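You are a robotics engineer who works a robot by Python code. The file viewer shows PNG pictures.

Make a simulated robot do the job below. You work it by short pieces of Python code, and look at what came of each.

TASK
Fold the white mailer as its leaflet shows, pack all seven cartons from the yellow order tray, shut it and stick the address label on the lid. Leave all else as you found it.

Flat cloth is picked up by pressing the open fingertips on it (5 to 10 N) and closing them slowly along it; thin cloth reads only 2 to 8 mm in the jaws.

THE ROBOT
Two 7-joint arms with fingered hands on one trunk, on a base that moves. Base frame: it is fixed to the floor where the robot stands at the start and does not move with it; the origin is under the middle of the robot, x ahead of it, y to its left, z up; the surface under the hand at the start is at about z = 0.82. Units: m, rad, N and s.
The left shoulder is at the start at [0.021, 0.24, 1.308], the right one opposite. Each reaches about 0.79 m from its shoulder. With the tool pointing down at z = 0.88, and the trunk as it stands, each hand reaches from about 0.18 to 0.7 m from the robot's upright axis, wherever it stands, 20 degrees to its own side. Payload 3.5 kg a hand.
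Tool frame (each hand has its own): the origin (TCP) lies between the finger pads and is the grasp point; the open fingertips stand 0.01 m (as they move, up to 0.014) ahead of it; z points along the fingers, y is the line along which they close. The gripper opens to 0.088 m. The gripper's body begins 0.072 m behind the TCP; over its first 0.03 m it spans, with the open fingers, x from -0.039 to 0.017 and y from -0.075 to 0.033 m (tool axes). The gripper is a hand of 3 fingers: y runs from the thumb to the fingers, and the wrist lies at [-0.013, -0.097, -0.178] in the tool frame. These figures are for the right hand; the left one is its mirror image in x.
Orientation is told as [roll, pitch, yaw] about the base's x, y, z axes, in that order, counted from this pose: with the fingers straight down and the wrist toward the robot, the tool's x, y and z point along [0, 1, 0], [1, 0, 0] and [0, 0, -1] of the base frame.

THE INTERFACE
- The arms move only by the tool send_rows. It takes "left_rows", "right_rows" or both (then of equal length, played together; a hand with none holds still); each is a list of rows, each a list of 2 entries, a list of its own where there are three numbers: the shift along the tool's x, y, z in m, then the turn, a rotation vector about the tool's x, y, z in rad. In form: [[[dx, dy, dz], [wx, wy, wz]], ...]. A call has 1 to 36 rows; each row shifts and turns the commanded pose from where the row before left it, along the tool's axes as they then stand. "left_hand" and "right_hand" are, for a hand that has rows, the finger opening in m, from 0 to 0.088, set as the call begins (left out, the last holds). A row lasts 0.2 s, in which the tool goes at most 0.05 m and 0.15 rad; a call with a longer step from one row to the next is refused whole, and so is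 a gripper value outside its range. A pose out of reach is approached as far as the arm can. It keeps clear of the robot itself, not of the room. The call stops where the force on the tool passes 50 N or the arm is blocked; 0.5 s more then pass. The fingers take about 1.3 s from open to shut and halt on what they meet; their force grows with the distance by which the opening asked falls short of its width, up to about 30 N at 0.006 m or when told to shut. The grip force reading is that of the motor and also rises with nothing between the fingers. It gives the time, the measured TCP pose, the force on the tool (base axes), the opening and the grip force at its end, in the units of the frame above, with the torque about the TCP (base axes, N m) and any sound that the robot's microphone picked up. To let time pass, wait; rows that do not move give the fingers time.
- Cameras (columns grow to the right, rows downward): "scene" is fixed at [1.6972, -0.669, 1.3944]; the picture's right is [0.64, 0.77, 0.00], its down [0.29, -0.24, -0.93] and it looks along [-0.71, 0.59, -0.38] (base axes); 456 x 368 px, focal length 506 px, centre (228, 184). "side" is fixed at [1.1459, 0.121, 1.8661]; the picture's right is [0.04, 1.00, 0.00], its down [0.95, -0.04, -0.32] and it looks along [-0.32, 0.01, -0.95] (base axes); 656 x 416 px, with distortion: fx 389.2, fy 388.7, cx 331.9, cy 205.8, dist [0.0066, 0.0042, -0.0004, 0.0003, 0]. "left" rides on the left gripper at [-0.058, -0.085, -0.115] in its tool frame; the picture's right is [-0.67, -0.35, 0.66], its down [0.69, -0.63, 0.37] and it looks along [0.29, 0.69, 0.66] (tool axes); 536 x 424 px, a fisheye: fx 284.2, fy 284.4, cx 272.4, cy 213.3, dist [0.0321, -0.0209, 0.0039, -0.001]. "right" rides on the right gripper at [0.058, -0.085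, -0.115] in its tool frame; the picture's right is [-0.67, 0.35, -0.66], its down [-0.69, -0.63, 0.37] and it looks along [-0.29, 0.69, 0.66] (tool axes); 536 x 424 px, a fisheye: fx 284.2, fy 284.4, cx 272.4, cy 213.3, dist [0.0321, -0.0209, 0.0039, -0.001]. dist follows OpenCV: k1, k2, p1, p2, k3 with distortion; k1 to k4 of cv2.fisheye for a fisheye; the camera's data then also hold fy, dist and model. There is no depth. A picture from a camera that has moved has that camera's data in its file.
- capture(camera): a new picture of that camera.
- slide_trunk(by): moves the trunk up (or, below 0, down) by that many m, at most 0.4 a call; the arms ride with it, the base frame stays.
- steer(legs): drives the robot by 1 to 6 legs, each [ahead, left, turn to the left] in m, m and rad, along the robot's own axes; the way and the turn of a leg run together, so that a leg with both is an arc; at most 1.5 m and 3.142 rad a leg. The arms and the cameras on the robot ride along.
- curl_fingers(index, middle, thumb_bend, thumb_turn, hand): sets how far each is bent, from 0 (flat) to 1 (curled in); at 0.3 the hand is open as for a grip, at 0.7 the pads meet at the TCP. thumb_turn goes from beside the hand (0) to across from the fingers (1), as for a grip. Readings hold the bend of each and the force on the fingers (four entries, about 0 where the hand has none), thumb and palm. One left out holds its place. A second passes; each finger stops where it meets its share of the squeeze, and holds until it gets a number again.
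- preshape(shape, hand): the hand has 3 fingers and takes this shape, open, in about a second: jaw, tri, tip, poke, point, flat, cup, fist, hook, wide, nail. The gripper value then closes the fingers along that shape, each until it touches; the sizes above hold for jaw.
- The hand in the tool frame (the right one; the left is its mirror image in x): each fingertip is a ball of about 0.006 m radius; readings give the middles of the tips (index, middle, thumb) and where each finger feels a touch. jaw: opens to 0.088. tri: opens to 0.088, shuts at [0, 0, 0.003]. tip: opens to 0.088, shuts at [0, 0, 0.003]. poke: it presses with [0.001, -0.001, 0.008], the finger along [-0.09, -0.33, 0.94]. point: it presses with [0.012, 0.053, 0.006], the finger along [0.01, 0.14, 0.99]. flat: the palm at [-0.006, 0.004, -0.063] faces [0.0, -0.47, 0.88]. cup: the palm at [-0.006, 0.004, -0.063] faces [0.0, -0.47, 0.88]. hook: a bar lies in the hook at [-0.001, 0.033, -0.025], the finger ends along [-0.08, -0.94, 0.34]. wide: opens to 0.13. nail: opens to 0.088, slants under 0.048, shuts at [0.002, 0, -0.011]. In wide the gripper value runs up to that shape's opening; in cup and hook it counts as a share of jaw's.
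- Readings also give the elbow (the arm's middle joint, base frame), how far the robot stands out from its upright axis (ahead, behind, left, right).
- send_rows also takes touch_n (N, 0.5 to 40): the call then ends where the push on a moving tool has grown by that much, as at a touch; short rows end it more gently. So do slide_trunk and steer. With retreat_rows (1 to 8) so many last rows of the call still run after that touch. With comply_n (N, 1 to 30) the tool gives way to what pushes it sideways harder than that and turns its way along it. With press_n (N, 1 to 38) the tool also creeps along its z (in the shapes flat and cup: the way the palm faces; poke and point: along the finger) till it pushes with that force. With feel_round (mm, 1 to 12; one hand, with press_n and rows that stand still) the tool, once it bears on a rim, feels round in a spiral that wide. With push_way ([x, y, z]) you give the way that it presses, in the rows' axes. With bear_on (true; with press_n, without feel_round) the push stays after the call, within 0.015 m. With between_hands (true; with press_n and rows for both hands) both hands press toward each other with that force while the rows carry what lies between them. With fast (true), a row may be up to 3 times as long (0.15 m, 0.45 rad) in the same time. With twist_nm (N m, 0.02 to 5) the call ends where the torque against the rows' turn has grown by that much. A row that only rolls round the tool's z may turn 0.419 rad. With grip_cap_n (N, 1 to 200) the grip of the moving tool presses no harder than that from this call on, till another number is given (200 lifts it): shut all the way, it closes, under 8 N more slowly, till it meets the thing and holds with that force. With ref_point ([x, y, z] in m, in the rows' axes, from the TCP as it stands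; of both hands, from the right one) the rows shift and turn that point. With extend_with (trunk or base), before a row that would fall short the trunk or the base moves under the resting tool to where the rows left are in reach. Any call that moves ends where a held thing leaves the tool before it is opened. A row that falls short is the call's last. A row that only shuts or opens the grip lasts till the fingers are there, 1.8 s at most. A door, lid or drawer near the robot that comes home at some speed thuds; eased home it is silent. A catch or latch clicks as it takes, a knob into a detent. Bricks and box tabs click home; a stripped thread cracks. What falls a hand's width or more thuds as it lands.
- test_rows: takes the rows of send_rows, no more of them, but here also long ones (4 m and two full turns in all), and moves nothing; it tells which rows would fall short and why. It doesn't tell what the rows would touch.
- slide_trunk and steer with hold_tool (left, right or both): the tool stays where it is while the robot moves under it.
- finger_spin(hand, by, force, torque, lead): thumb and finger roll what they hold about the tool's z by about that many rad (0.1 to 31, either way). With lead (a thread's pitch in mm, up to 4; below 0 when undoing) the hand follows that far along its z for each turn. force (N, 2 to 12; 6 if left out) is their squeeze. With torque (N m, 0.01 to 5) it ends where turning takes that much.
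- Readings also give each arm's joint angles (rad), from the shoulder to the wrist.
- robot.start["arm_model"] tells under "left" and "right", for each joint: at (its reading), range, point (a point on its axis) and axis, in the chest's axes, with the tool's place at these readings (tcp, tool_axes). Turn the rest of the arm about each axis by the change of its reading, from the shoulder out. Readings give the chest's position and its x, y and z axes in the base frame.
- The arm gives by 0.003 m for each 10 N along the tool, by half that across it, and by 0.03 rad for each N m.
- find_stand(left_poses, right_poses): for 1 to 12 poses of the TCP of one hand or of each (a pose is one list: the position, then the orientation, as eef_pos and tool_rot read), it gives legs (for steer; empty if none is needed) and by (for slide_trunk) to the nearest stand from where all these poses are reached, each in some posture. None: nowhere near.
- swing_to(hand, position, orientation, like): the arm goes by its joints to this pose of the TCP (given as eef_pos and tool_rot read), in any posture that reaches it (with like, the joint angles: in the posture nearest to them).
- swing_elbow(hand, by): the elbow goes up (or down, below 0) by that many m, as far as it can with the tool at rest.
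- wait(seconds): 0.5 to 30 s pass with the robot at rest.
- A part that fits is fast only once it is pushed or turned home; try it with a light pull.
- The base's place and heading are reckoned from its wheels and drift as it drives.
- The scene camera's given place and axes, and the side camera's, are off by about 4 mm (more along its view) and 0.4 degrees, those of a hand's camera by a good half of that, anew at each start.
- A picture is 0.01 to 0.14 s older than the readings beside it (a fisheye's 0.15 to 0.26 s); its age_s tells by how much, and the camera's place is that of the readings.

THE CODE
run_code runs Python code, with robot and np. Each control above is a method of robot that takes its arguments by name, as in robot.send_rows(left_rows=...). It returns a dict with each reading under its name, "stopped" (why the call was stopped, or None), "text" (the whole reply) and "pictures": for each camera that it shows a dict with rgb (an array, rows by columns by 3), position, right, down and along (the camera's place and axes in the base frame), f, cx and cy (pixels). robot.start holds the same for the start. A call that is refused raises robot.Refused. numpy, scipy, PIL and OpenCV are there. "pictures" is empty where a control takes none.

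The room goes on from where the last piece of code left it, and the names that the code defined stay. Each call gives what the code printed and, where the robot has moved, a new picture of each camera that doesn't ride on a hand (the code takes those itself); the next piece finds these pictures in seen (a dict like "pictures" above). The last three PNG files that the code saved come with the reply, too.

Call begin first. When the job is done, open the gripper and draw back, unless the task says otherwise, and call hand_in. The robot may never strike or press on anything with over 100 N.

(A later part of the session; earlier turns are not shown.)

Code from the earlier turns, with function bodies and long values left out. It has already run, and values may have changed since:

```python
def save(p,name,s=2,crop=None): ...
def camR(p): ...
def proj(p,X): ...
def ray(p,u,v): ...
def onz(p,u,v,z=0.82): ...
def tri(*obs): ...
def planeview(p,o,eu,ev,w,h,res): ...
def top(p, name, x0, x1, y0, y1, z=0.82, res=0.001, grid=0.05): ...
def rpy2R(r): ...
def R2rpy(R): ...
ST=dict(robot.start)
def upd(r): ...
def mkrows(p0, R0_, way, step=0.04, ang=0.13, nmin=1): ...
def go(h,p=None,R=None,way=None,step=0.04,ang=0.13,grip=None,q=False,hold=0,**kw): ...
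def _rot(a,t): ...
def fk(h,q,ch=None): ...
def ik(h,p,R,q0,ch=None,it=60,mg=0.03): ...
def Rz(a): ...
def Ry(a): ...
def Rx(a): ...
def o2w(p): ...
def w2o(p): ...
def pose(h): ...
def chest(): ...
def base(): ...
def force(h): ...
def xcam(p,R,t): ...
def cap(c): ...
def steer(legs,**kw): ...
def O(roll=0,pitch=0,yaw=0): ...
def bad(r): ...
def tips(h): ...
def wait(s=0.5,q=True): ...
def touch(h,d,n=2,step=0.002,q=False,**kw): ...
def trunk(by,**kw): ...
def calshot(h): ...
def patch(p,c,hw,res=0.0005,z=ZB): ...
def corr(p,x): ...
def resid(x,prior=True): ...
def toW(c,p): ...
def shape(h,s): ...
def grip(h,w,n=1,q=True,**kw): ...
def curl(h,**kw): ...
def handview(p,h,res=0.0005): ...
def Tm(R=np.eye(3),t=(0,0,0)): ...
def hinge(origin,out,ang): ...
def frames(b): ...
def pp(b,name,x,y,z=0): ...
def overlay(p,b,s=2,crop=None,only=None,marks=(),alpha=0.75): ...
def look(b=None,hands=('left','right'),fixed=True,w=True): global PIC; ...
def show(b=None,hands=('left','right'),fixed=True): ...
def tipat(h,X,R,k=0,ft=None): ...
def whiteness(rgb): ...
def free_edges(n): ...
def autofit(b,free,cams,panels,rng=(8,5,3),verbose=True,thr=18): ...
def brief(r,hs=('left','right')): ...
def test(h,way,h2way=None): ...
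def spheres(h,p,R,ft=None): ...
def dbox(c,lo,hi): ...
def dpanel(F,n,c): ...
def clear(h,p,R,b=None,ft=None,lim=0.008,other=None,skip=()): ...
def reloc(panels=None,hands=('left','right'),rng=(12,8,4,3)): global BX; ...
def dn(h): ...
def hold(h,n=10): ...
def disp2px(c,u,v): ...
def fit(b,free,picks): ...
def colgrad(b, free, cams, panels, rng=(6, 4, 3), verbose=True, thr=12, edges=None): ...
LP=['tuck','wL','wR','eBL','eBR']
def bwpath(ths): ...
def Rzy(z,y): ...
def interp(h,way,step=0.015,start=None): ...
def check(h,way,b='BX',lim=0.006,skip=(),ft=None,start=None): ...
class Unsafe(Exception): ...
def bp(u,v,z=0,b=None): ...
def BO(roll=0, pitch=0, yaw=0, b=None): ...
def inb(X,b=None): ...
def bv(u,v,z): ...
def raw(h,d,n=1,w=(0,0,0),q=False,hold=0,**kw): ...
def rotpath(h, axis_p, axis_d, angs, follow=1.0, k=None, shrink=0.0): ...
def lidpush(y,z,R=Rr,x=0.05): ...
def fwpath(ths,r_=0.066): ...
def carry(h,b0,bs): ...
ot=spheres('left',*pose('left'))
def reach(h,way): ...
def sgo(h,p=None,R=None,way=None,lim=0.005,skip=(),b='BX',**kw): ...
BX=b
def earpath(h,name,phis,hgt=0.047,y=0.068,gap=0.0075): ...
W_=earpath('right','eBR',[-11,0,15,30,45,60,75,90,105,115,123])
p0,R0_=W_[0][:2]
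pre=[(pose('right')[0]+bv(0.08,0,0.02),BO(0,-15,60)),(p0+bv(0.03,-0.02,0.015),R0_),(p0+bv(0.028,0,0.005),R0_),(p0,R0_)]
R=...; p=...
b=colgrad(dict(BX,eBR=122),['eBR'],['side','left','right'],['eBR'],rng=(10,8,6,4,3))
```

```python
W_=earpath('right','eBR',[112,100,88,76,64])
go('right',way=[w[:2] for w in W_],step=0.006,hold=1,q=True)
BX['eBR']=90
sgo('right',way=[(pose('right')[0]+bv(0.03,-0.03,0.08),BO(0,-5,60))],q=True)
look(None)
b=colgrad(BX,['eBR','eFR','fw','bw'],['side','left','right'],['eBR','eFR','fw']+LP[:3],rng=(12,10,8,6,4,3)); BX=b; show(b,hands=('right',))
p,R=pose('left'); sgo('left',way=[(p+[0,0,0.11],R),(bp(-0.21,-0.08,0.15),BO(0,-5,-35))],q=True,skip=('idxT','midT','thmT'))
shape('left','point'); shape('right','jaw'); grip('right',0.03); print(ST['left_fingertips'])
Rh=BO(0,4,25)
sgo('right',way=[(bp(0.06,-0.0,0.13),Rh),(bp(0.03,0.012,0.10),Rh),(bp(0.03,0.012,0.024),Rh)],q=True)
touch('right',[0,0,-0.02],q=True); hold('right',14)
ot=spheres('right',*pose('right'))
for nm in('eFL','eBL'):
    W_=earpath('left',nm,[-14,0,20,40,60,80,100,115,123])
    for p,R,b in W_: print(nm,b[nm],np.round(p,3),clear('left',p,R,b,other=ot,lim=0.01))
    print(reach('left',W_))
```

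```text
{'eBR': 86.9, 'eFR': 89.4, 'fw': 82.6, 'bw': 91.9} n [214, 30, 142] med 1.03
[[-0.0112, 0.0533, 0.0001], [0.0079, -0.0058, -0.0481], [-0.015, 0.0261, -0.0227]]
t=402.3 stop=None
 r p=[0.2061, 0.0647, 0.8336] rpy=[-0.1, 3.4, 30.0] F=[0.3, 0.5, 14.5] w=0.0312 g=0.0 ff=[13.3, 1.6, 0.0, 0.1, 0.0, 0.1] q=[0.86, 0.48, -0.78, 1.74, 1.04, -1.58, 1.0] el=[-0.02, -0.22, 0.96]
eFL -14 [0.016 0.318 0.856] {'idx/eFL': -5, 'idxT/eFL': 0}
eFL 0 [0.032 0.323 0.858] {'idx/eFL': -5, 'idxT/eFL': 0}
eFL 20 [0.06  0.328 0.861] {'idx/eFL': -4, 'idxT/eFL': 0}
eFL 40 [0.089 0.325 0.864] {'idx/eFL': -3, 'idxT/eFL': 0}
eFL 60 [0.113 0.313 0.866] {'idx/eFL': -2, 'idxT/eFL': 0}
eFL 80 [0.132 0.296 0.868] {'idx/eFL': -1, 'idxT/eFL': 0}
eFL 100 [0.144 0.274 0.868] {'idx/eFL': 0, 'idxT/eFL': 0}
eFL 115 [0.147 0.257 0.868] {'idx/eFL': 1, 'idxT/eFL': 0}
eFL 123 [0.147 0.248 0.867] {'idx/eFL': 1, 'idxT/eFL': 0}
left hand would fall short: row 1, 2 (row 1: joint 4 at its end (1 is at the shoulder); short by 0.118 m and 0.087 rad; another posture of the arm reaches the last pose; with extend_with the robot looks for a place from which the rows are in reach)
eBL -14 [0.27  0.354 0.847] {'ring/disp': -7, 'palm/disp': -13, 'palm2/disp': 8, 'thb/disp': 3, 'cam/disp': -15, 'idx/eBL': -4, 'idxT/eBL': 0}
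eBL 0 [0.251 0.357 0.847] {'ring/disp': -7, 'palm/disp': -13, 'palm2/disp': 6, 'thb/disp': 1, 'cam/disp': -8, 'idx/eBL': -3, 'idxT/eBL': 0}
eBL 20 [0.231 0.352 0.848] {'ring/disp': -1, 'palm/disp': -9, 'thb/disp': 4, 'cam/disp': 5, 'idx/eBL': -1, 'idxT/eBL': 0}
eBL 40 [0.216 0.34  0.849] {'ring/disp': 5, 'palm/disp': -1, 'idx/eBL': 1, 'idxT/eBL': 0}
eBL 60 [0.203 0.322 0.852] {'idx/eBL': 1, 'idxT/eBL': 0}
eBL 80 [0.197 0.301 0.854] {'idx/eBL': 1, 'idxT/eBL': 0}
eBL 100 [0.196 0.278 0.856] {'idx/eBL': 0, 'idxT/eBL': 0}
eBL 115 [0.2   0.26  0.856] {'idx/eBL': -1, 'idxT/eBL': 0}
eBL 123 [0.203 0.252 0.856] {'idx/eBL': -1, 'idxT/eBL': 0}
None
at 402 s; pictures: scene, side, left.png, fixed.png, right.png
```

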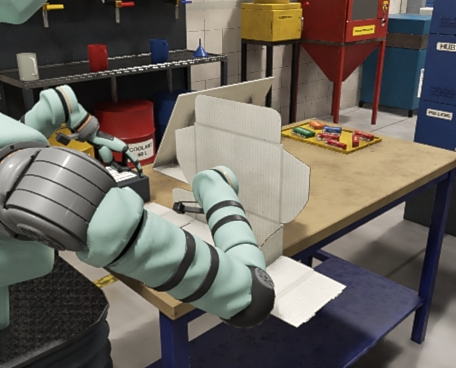

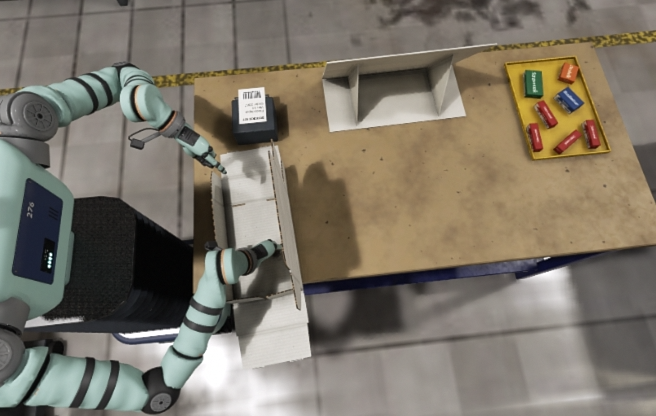

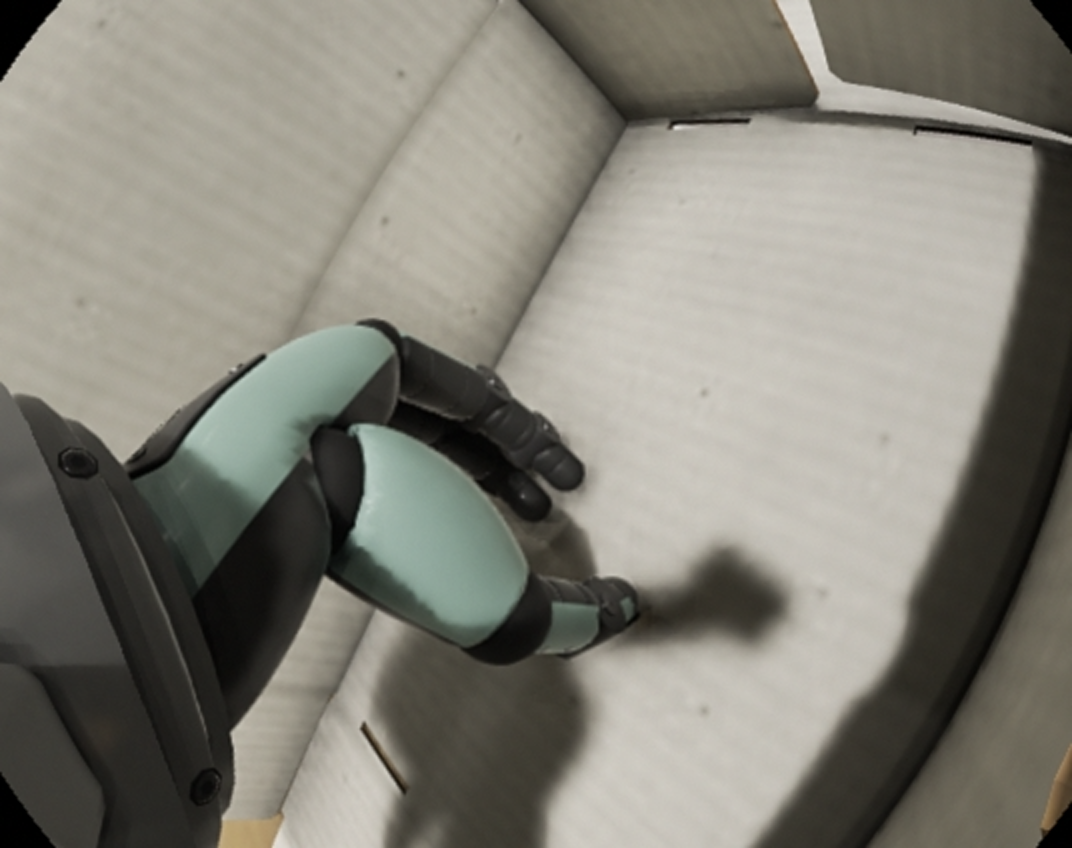

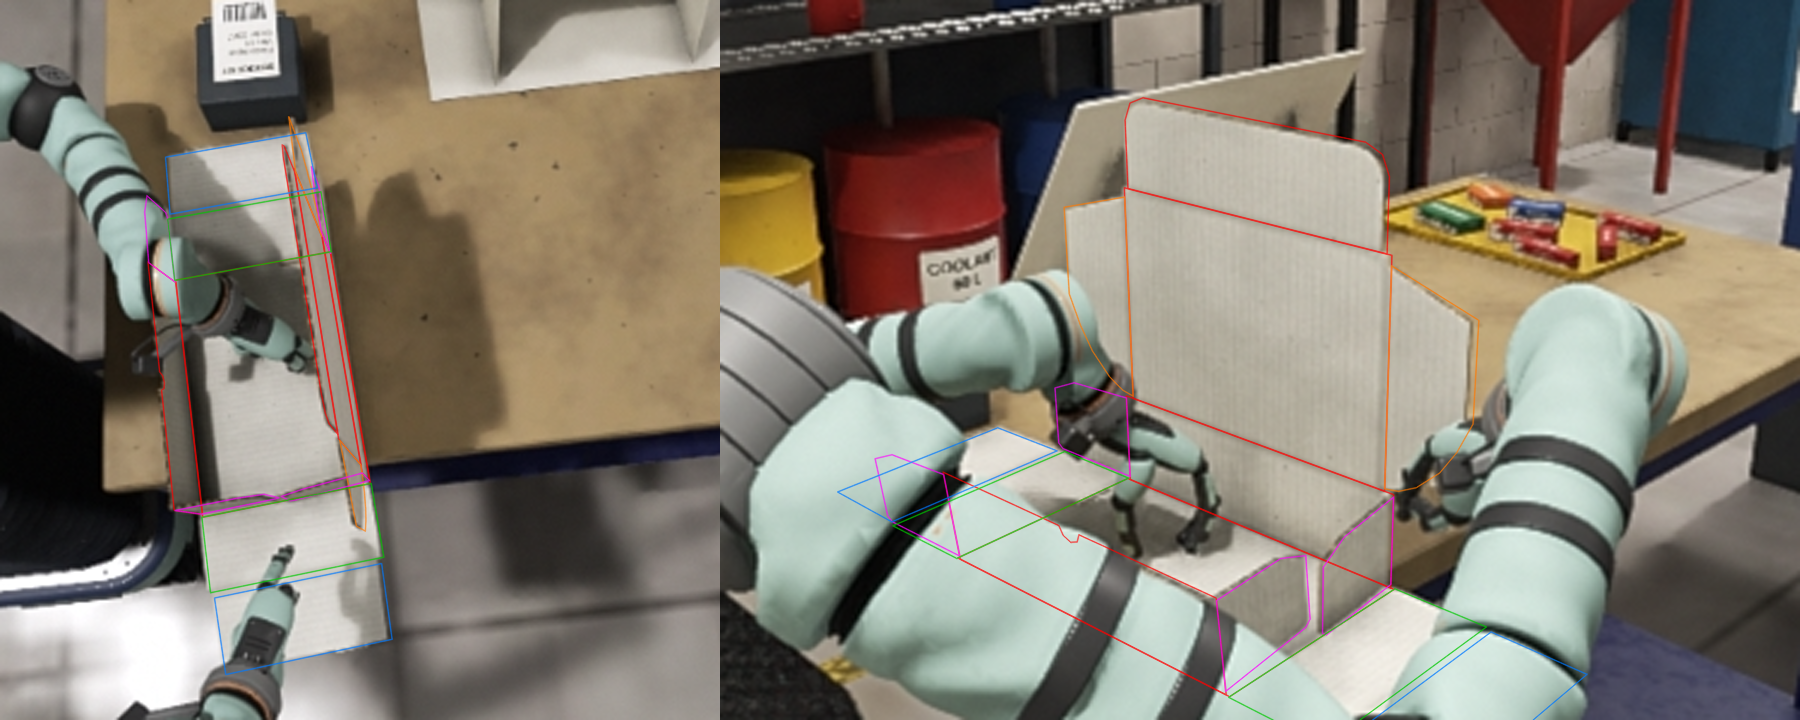

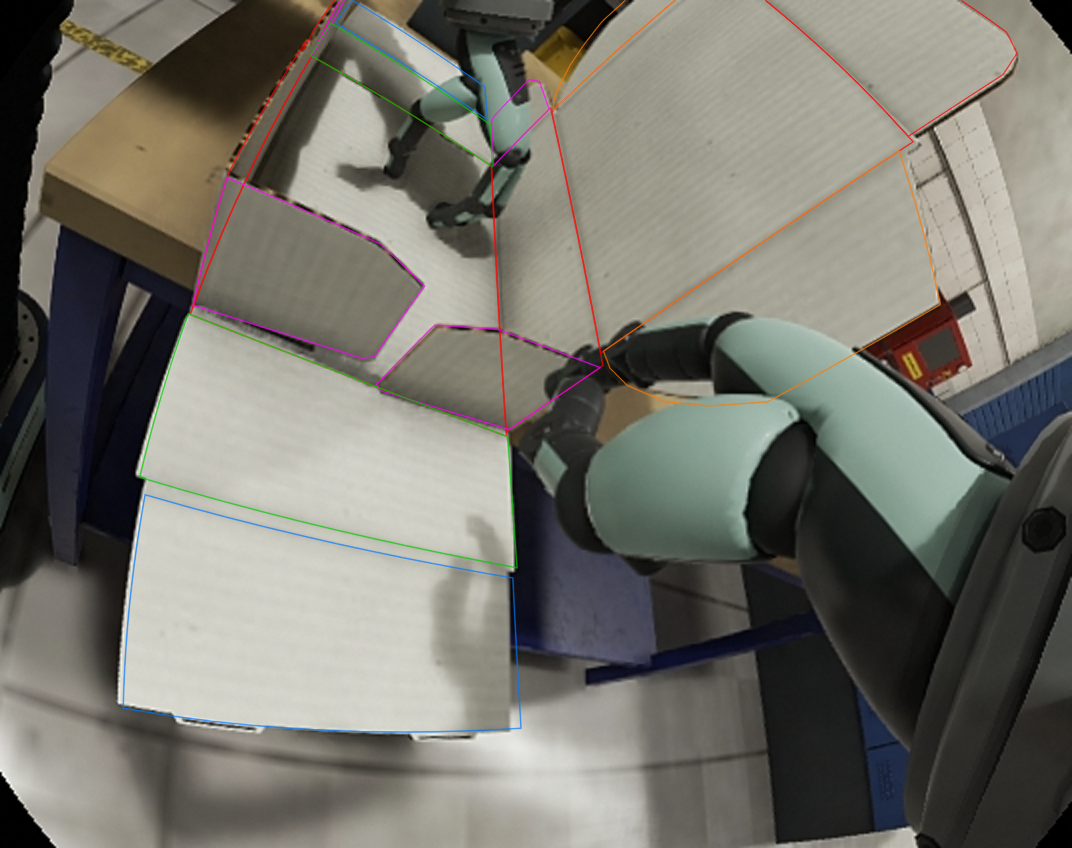

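```python
BX['fw']=84.5
def earpath(h,name,phis,hgt=0.047,y=0.068,gap=0.0075):
    s=1 if name[2]=='R' else -1; W_=[]
    for ph in phis:
        b=dict(BX); b[name]=ph
        if name[1]=='F':
            R=BO(0,-3,s*np.interp(ph,[0,90,130],[62,75,85])); x=s*hgt; yy=np.interp(ph,[0,50],[0.074,y])
        else:
            R=BO(0,np.interp(ph,[0,40,90],[-3,-4,-10]),s*np.interp(ph,[0,40,90,130],[62,70,75,70])); x=-s*hgt; yy=np.interp(ph,[0,50],[0.078,y])
        W_.append((tipat(h,pp(b,name,x,yy,-gap),R,0),R,b))
    return W_
for nm in('eFL','eBL'):
    W_=earpath('left',nm,[-14,0,20,40,60,80,100,115,123])
    for p,R,b in W_: print(nm,b[nm],np.round(p,3),clear('left',p,R,b,other=ot,lim=0.015))
    print(reach('left',W_))
```

```text
eFL -14 [0.036 0.338 0.863] {'idx/eFL': -5, 'idxT/eFL': 0, 'thmT/eFL': 15}
eFL 0 [0.053 0.344 0.865] {'idx/eFL': -6, 'idxT/eFL': 0}
eFL 20 [0.081 0.342 0.868] {'idx/eFL': -6, 'idxT/eFL': 0}
eFL 40 [0.105 0.333 0.87 ] {'idx/eFL': -5, 'idxT/eFL': 0}
eFL 60 [0.126 0.318 0.871] {'idx/eFL': -5, 'idxT/eFL': 0}
eFL 80 [0.141 0.298 0.872] {'idx/eFL': -4, 'idxT/eFL': 0}
eFL 100 [0.149 0.275 0.872] {'idx/eFL': -3, 'idxT/eFL': 0}
eFL 115 [0.15  0.258 0.872] {'idx/eFL': -2, 'idxT/eFL': 0}
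eFL 123 [0.149 0.249 0.872] {'idx/eFL': -1, 'idxT/eFL': 0}
None
eBL -14 [0.273 0.362 0.867] {'thb/disp': 14, 'idx/eBL': 1, 'idxT/eBL': 0, 'thmT/eBL': 11}
eBL 0 [0.254 0.364 0.866] {'thb/disp': 11, 'idx/eBL': 1, 'idxT/eBL': 0, 'thmT/eBL': 11}
eBL 20 [0.232 0.358 0.865] {'idx/eBL': 0, 'idxT/eBL': 0, 'thmT/eBL': 9}
eBL 40 [0.216 0.343 0.864] {'idx/eBL': -1, 'idxT/eBL': 0, 'thmT/eBL': 12}
eBL 60 [0.204 0.324 0.861] {'idx/eBL': -1, 'idxT/eBL': 0}
eBL 80 [0.197 0.302 0.859] {'idx/eBL': -1, 'idxT/eBL': 0}
eBL 100 [0.196 0.278 0.857] {'idx/eBL': -1, 'idxT/eBL': 0}
eBL 115 [0.199 0.261 0.858] {'idx/eBL': -2, 'idxT/eBL': 0}
eBL 123 [0.203 0.252 0.858] {'idx/eBL': -2, 'idxT/eBL': 0}
None
at 402 s; pictures: scene, side
```

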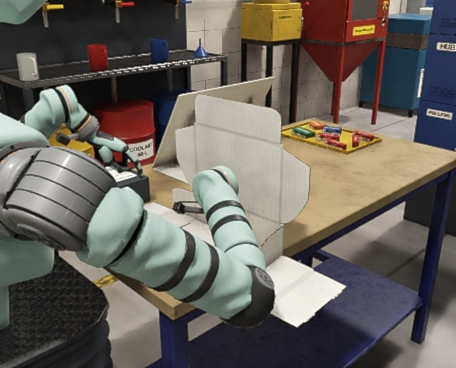

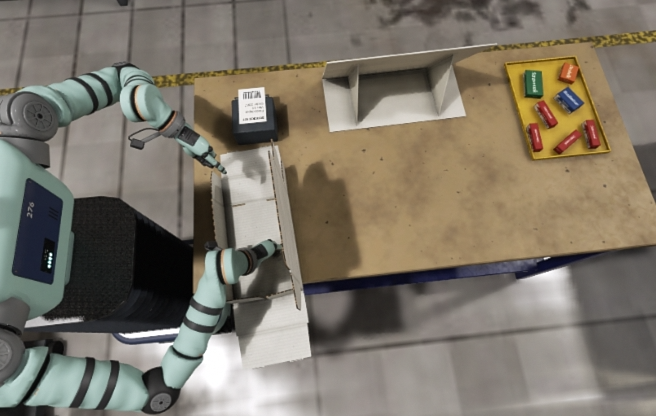

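```python
W_=earpath('left','eFL',[-18,0,15,30,45,60,75,90,105,115,123])
sgo('left',way=[(W_[0][0]+[0,0,0.06],W_[0][1]),W_[0][:2]],q=True,lim=0.003)
sgo('left',way=W_[1:],b=None,step=0.007,ang=0.1,hold=3)
look(None)
b=colgrad(dict(BX,eFL=124),['eFL'],['side','left'],['eFL'],rng=(10,8,6,4,3))
W_=earpath('left','eFL',[112,100,88,76,64])
go('left',way=[w[:2] for w in W_],step=0.006,hold=1,q=True)
look(None)
b=colgrad(dict(BX,eFL=89),['eFL','fw'],['side','left','right'],['eFL','fw'],rng=(12,10,8,6,4,3)); BX=b; show(b,hands=('left',))
```

```text
t=412.3 stop=None
 l p=[0.1495, 0.2483, 0.8727] rpy=[0.1, -3.2, -78.5] F=[0.6, 0.8, 0.9] w=0.0000 g=0.1 ff=[0.6, 0.0, 0.0, 0.1, 0.0, 0.0] q=[0.54, 0.57, -0.22, 1.89, 1.8, -1.87, -0.08] el=[-0.09, 0.48, 0.93]
{'eFL': 124.3} n [30, 20] med 0.66
{'eFL': 90.2, 'fw': 82.1} n [74, 62, 12] med 0.98
at 417 s; pictures: scene, side, right.png, fixed.png, left.png
```

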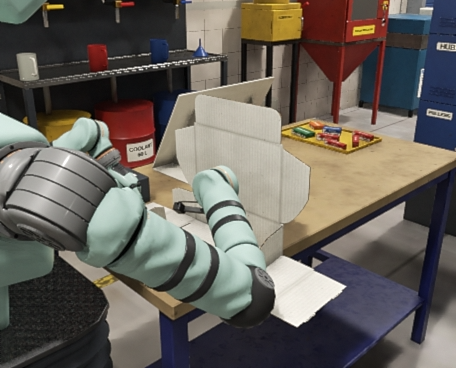

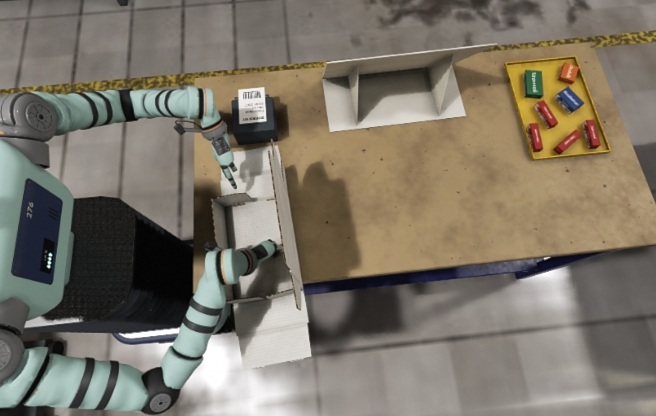

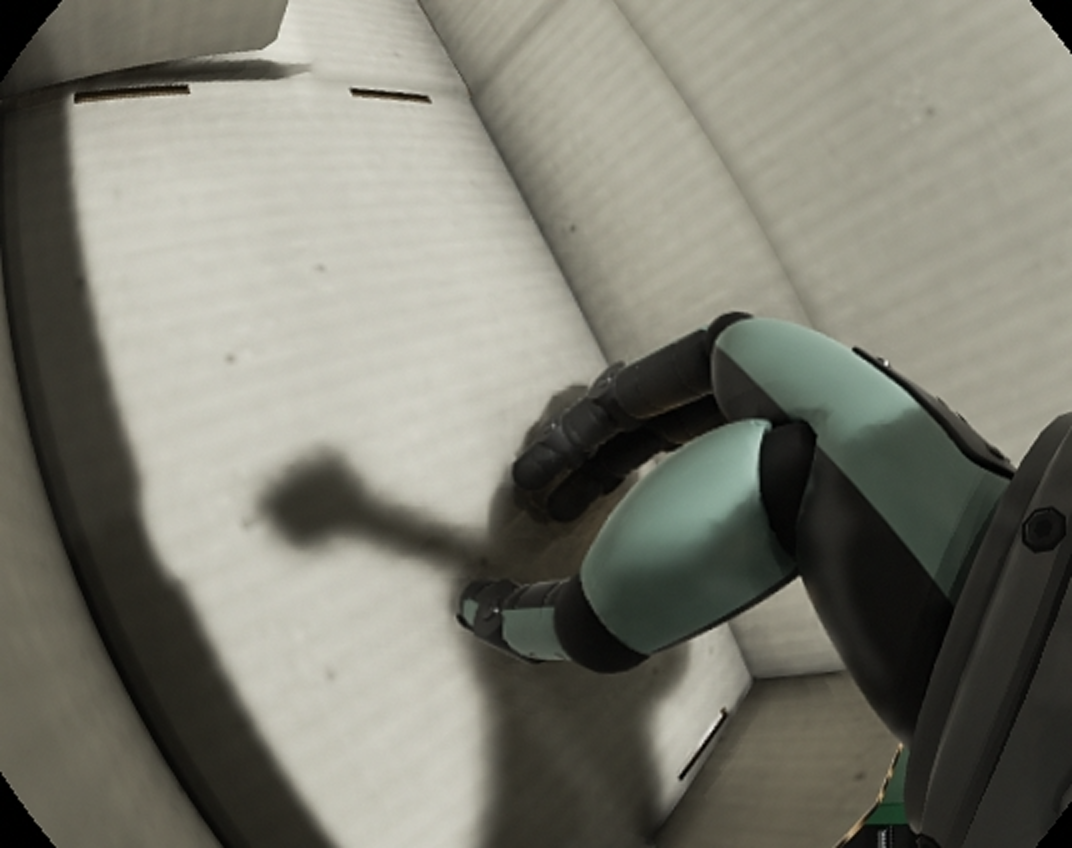

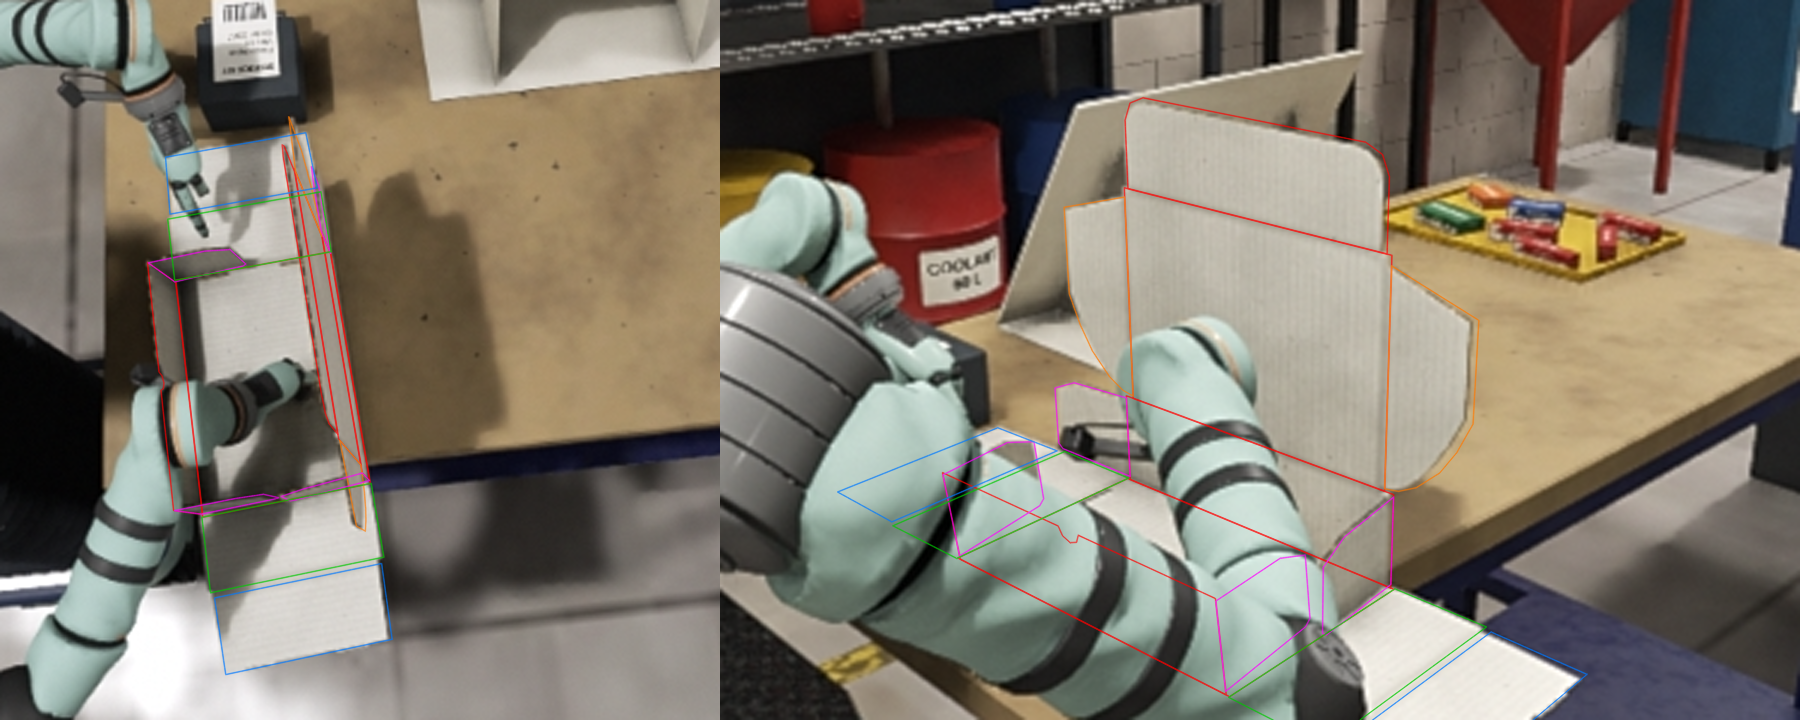

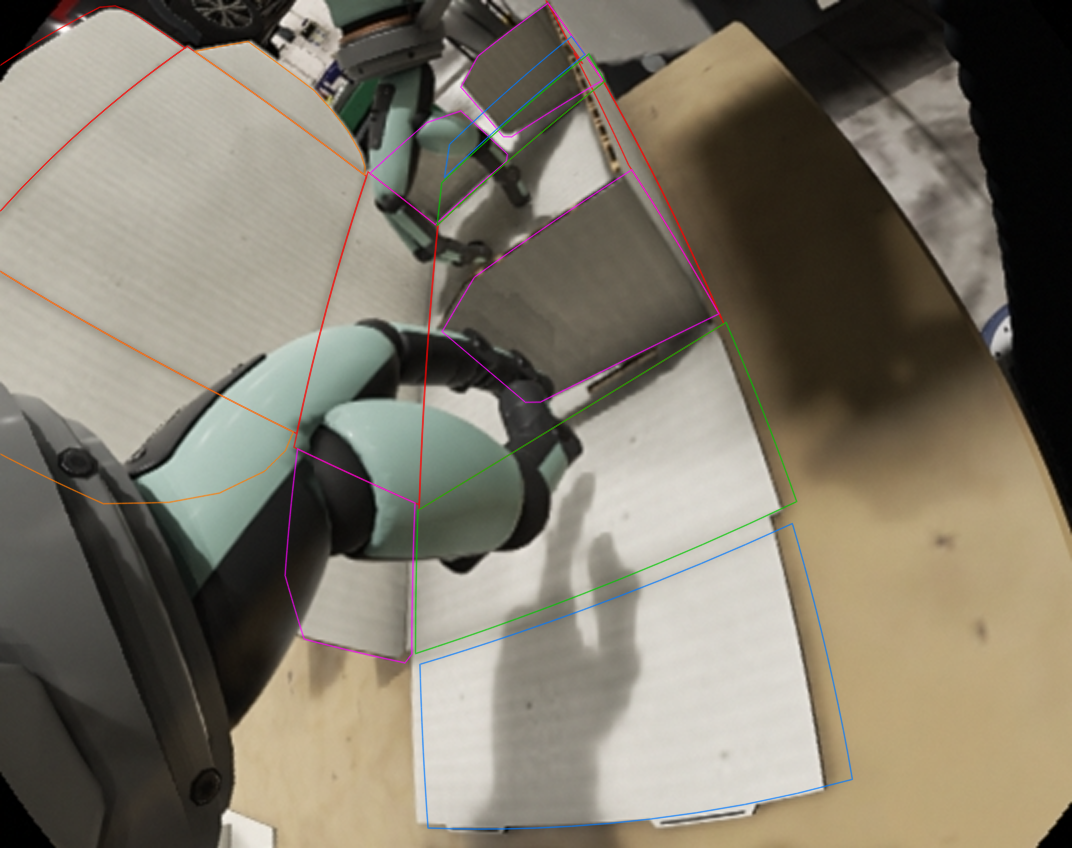

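```python
BX=colgrad(BX,['X','Y','yaw'],['left','side'],['iL','iR'],rng=(10,6,4,3)); BX=colgrad(BX,['eFL','fw'],['side','left','right'],['eFL','fw'])
W_=earpath('left','eBL',[-13,0,15,30,45,60,75,90,105,115,124])
p0,R0_=W_[0][:2]
pre=[(pose('left')[0]+bv(-0.03,0.0,0.05),BO(0,-3,-65)),(p0+bv(-0.03,-0.04,0.06),R0_),(p0+bv(-0.02,0,0.05),R0_),(p0+bv(-0.005,0,0.02),R0_),(p0,R0_)]
print(check('left',pre,lim=0.012))
sgo('left',way=pre,lim=0.004,q=True)
look(BX,hands=('left',))
```

```text
{'X': 0.1956, 'Y': 0.0935, 'yaw': 273.7} n [60, 98] med 0.51
{'eFL': 89.6, 'fw': 80.6} n [72, 66, 13] med 0.77
{'thmT/eBL': 8}
at 420 s; pictures: scene, side, fixed.png, left.png
```

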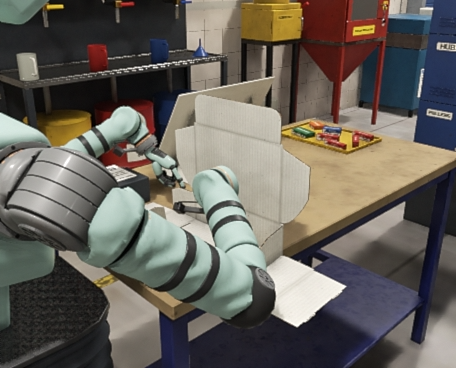

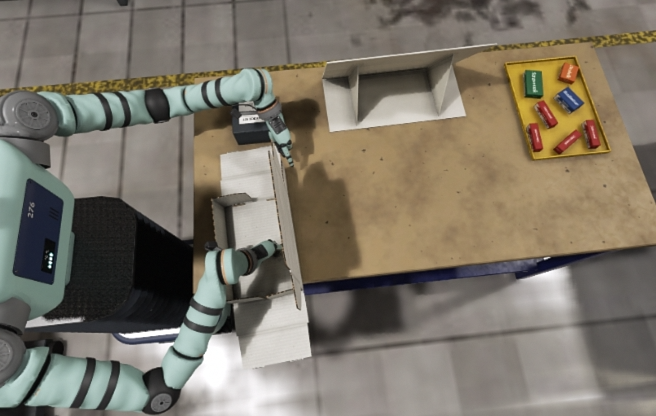

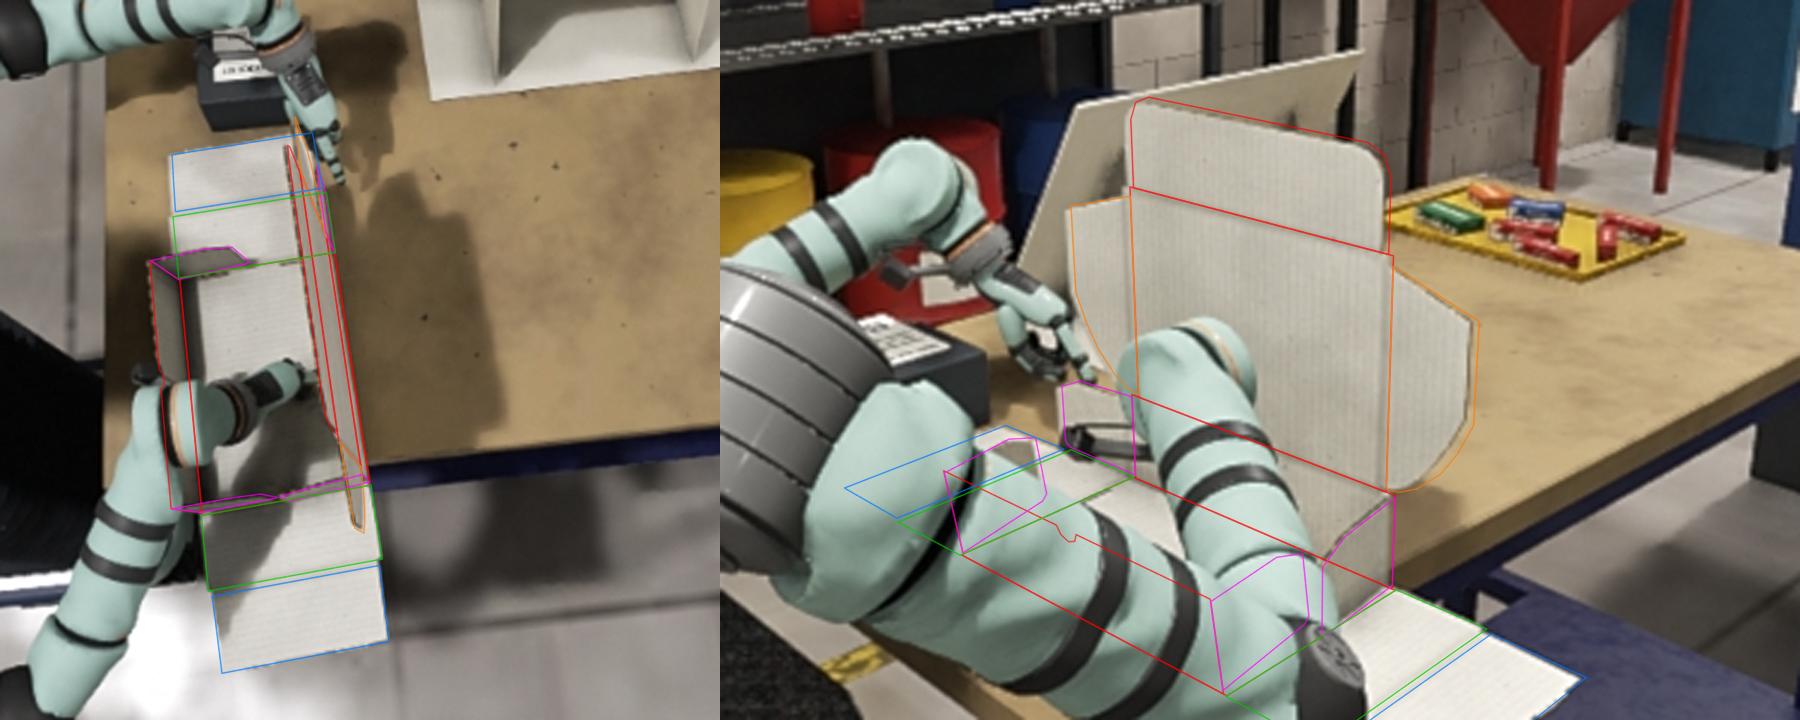

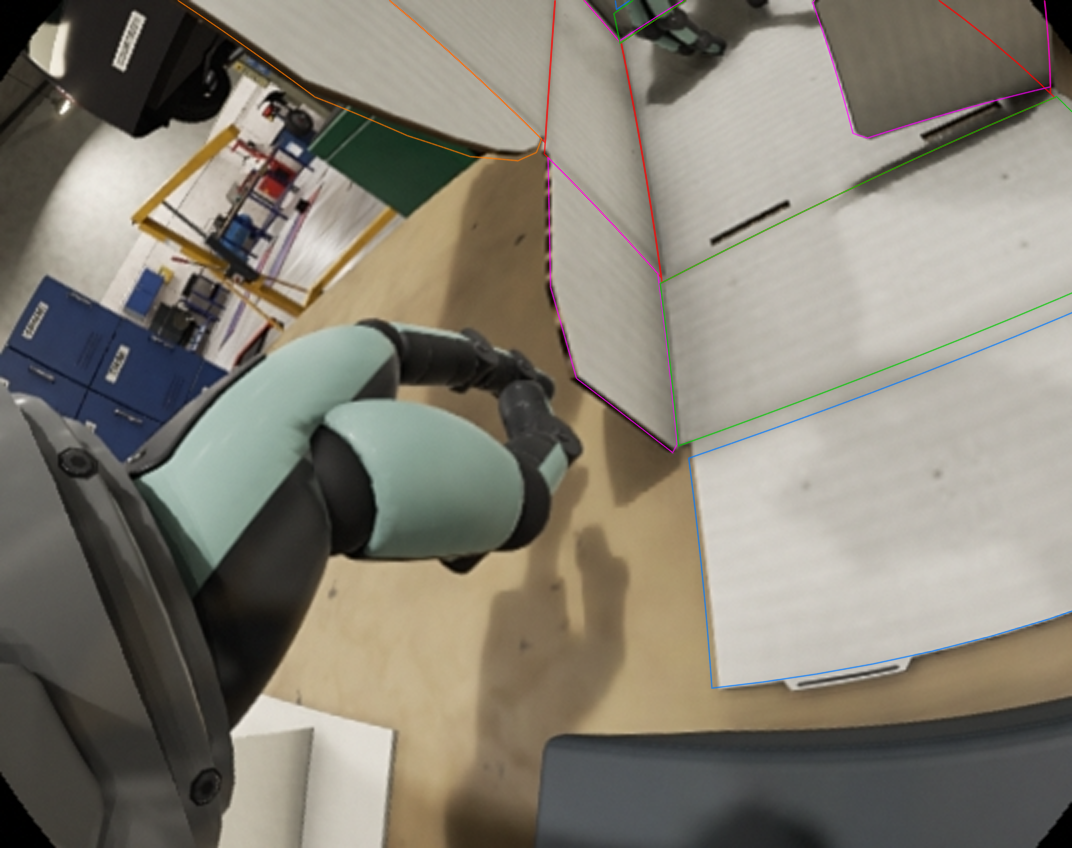

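```python
BX.update(X=0.194,Y=0.0933,yaw=274.5,fw=83)
W_=earpath('left','eBL',[-13,0,15,30,45,60,75,90,105,115,124])
sgo('left',way=W_[1:6],b=None,step=0.006,ang=0.1,hold=1)
sgo('left',way=W_[6:],b=None,step=0.006,ang=0.1,hold=3)
look(None)
b=colgrad(dict(BX,eBL=124),['eBL'],['side','left'],['eBL'],rng=(10,8,6,4,3))
W_=earpath('left','eBL',[112,100,88,76,64])
go('left',way=[w[:2] for w in W_],step=0.006,hold=1,q=True)
BX['eBL']=89
sgo('left',way=[(pose('left')[0]+bv(-0.01,-0.04,0.08),BO(0,-5,-60))],q=True)
look(None)
b=colgrad(BX,['eBL','eFL','fw','bw'],['side','left','right'],['eBL','eFL','fw']+LP[:3],rng=(10,8,6,4,3)); BX=b; show(b)
```

```text
t=423.2 stop=None
 l p=[0.2062, 0.3238, 0.8621] rpy=[-0.1, -6.2, -67.2] F=[0.0, 1.0, -0.1] w=0.0808 g=0.0 ff=[0.9, 0.0, 0.1, 0.1, 0.0, 0.0] q=[0.53, 0.59, -0.04, 1.67, 1.78, -1.8, -0.23] el=[-0.09, 0.49, 0.93]
t=427.0 stop=None
 l p=[0.2055, 0.25, 0.8578] rpy=[-0.3, -9.9, -66.4] F=[0.1, 0.3, -0.7] w=0.0000 g=0.0 ff=[0.9, 0.1, 0.0, 0.0, 0.0, 0.1] q=[0.54, 0.45, -0.12, 1.73, 1.62, -1.7, -0.18] el=[-0.09, 0.45, 0.91]
{'eBL': 126.0} n [26, 24] med 1.0
{'eBL': 103.5, 'eFL': 89.1, 'fw': 81.9, 'bw': 92.2} n [216, 151, 34] med 1.08
at 432 s; pictures: scene, side, fixed.png, left.png, right.png
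```

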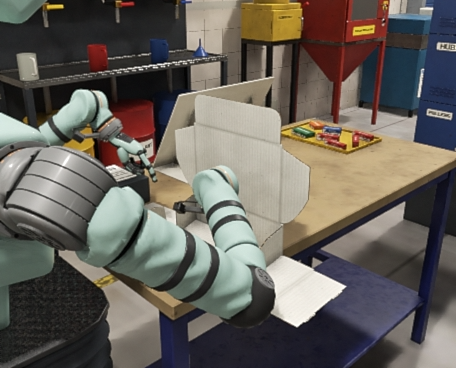

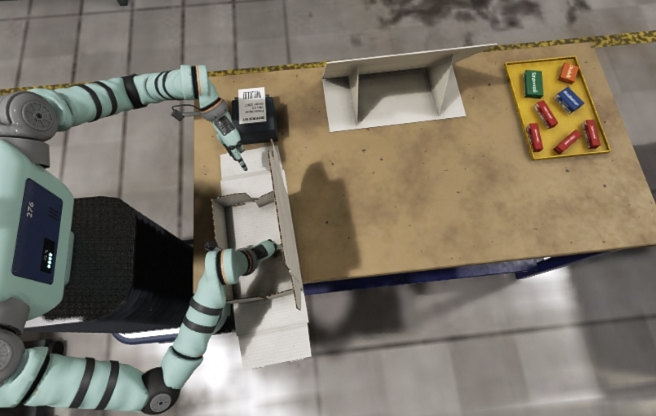

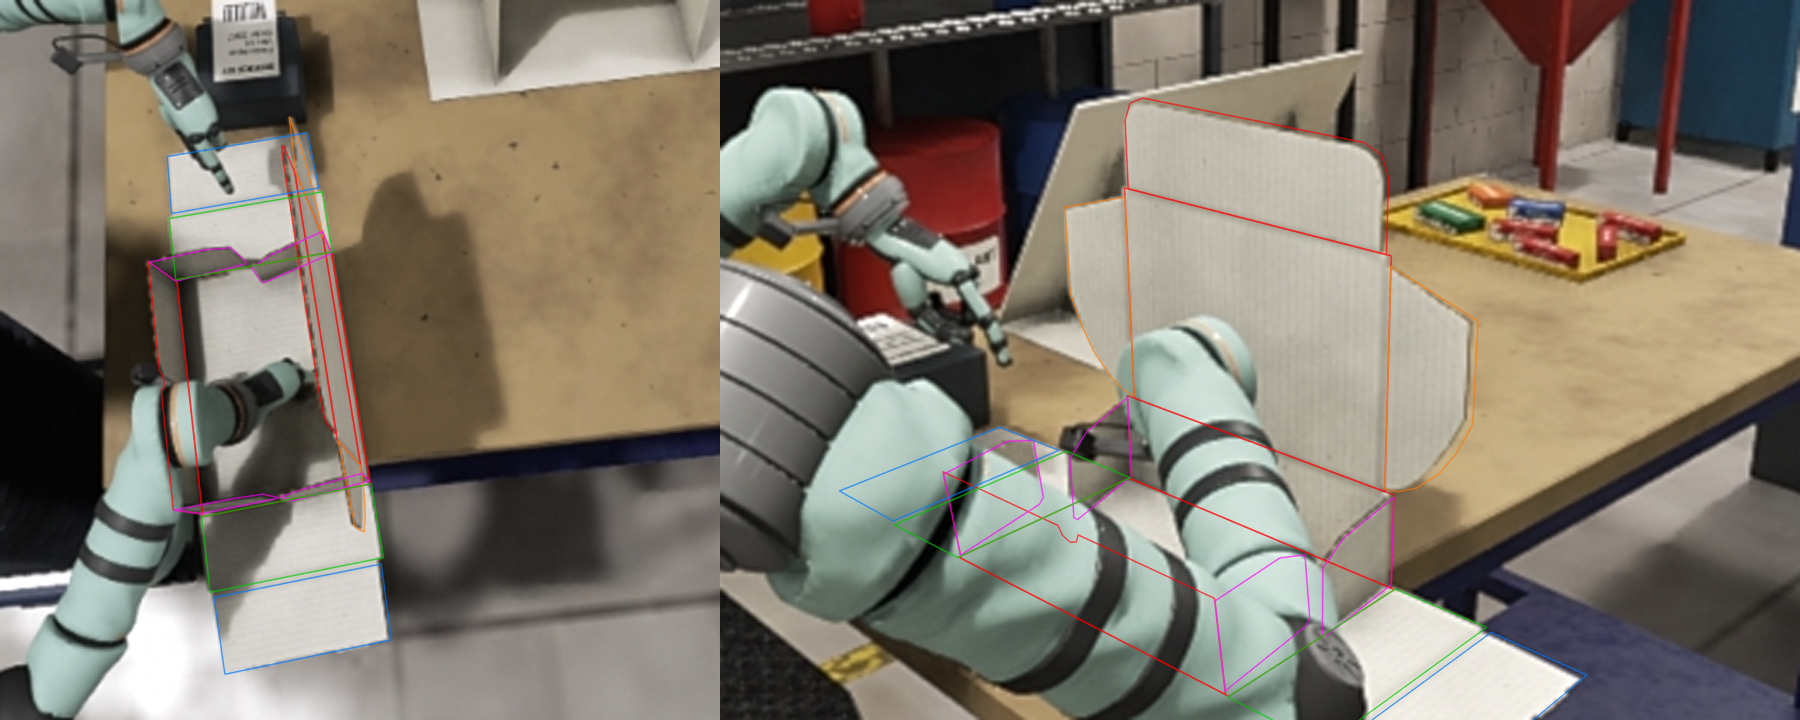

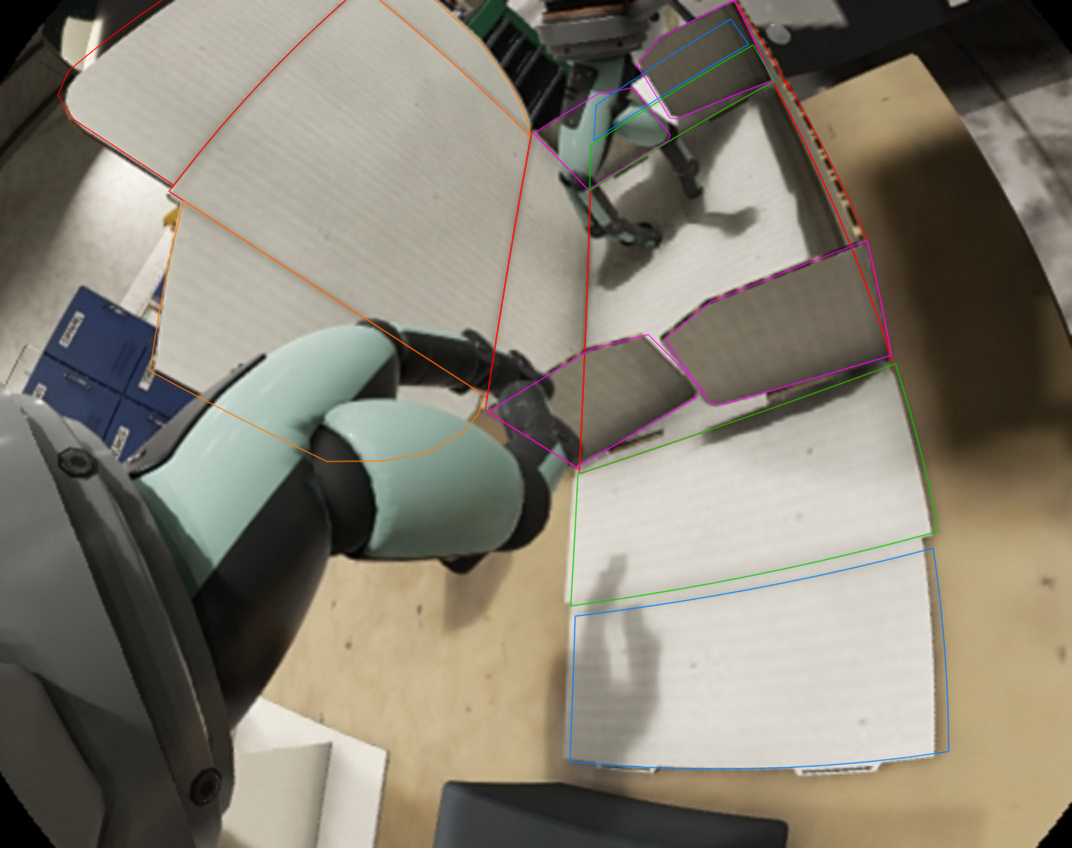

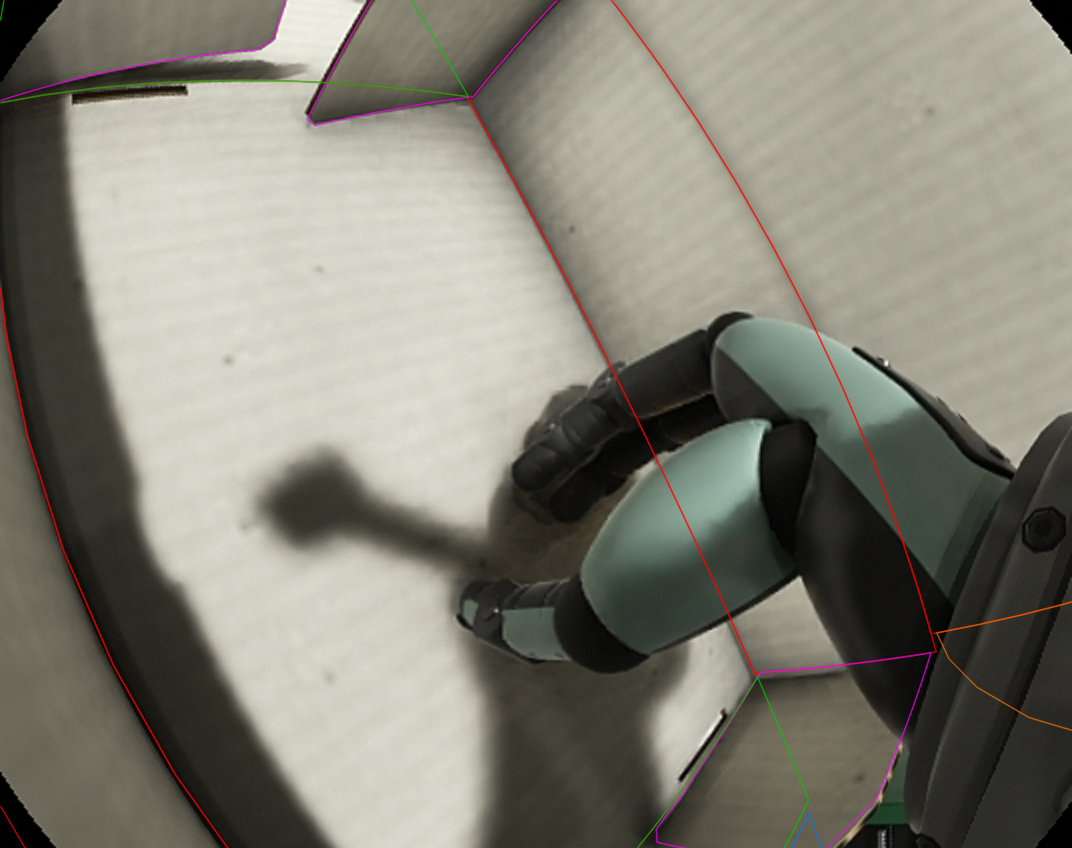

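```python
Rl=BO(0,-25,-25)
def lidtip(bw,R=Rl,x=-0.075,y=0.10,gap=0.0075):
    b=dict(BX,bw=bw,lid=0); return (tipat('left',pp(b,'lid',x,y,gap),R,0),R)
sgo('left',way=[lidtip(105),lidtip(96)],q=True,lim=0.003)
sgo('left',way=[lidtip(a) for a in(88,80,74,69)],b=None,step=0.008,hold=3)
look(None,hands=('left',)); b=colgrad(dict(BX,bw=71),['bw','lid'],['scene','side','left'],LP[:3],rng=(10,8,6,4,3))
sgo('left',way=[lidtip(a) for a in(74,80,88,96,104)],b=None,step=0.008,hold=3,q=True)
look(None); b=colgrad(dict(BX,bw=86),['bw','lid'],['scene','side','left'],LP[:3],rng=(10,8,6,4,3))
b=colgrad(dict(b,eBL=95),['eBL','eBR'],['side','left','right'],['eBL','eBR'],rng=(10,8,6,4,3)); BX=b; show(b)
```

```text
t=438.0 stop=None
 l p=[0.2951, 0.2085, 0.9684] rpy=[0.1, -24.9, -20.4] F=[0.1, -0.7, -0.3] w=0.0806 g=0.0 ff=[0.3, 0.0, 0.0, 0.0, 0.1, 0.0] q=[0.7, 0.35, -0.24, 1.9, 0.73, -1.46, 0.68] el=[-0.05, 0.41, 0.92]
{'bw': 71.5, 'lid': -2.8} n [116, 134, 62] med 0.77
{'bw': 87.7, 'lid': 0.1} n [85, 130, 27] med 1.1
{'eBL': 96.5, 'eBR': 87.5} n [45, 44, 27] med 0.92
at 443 s; pictures: scene, side, fixed.png, left.png, right.png
```

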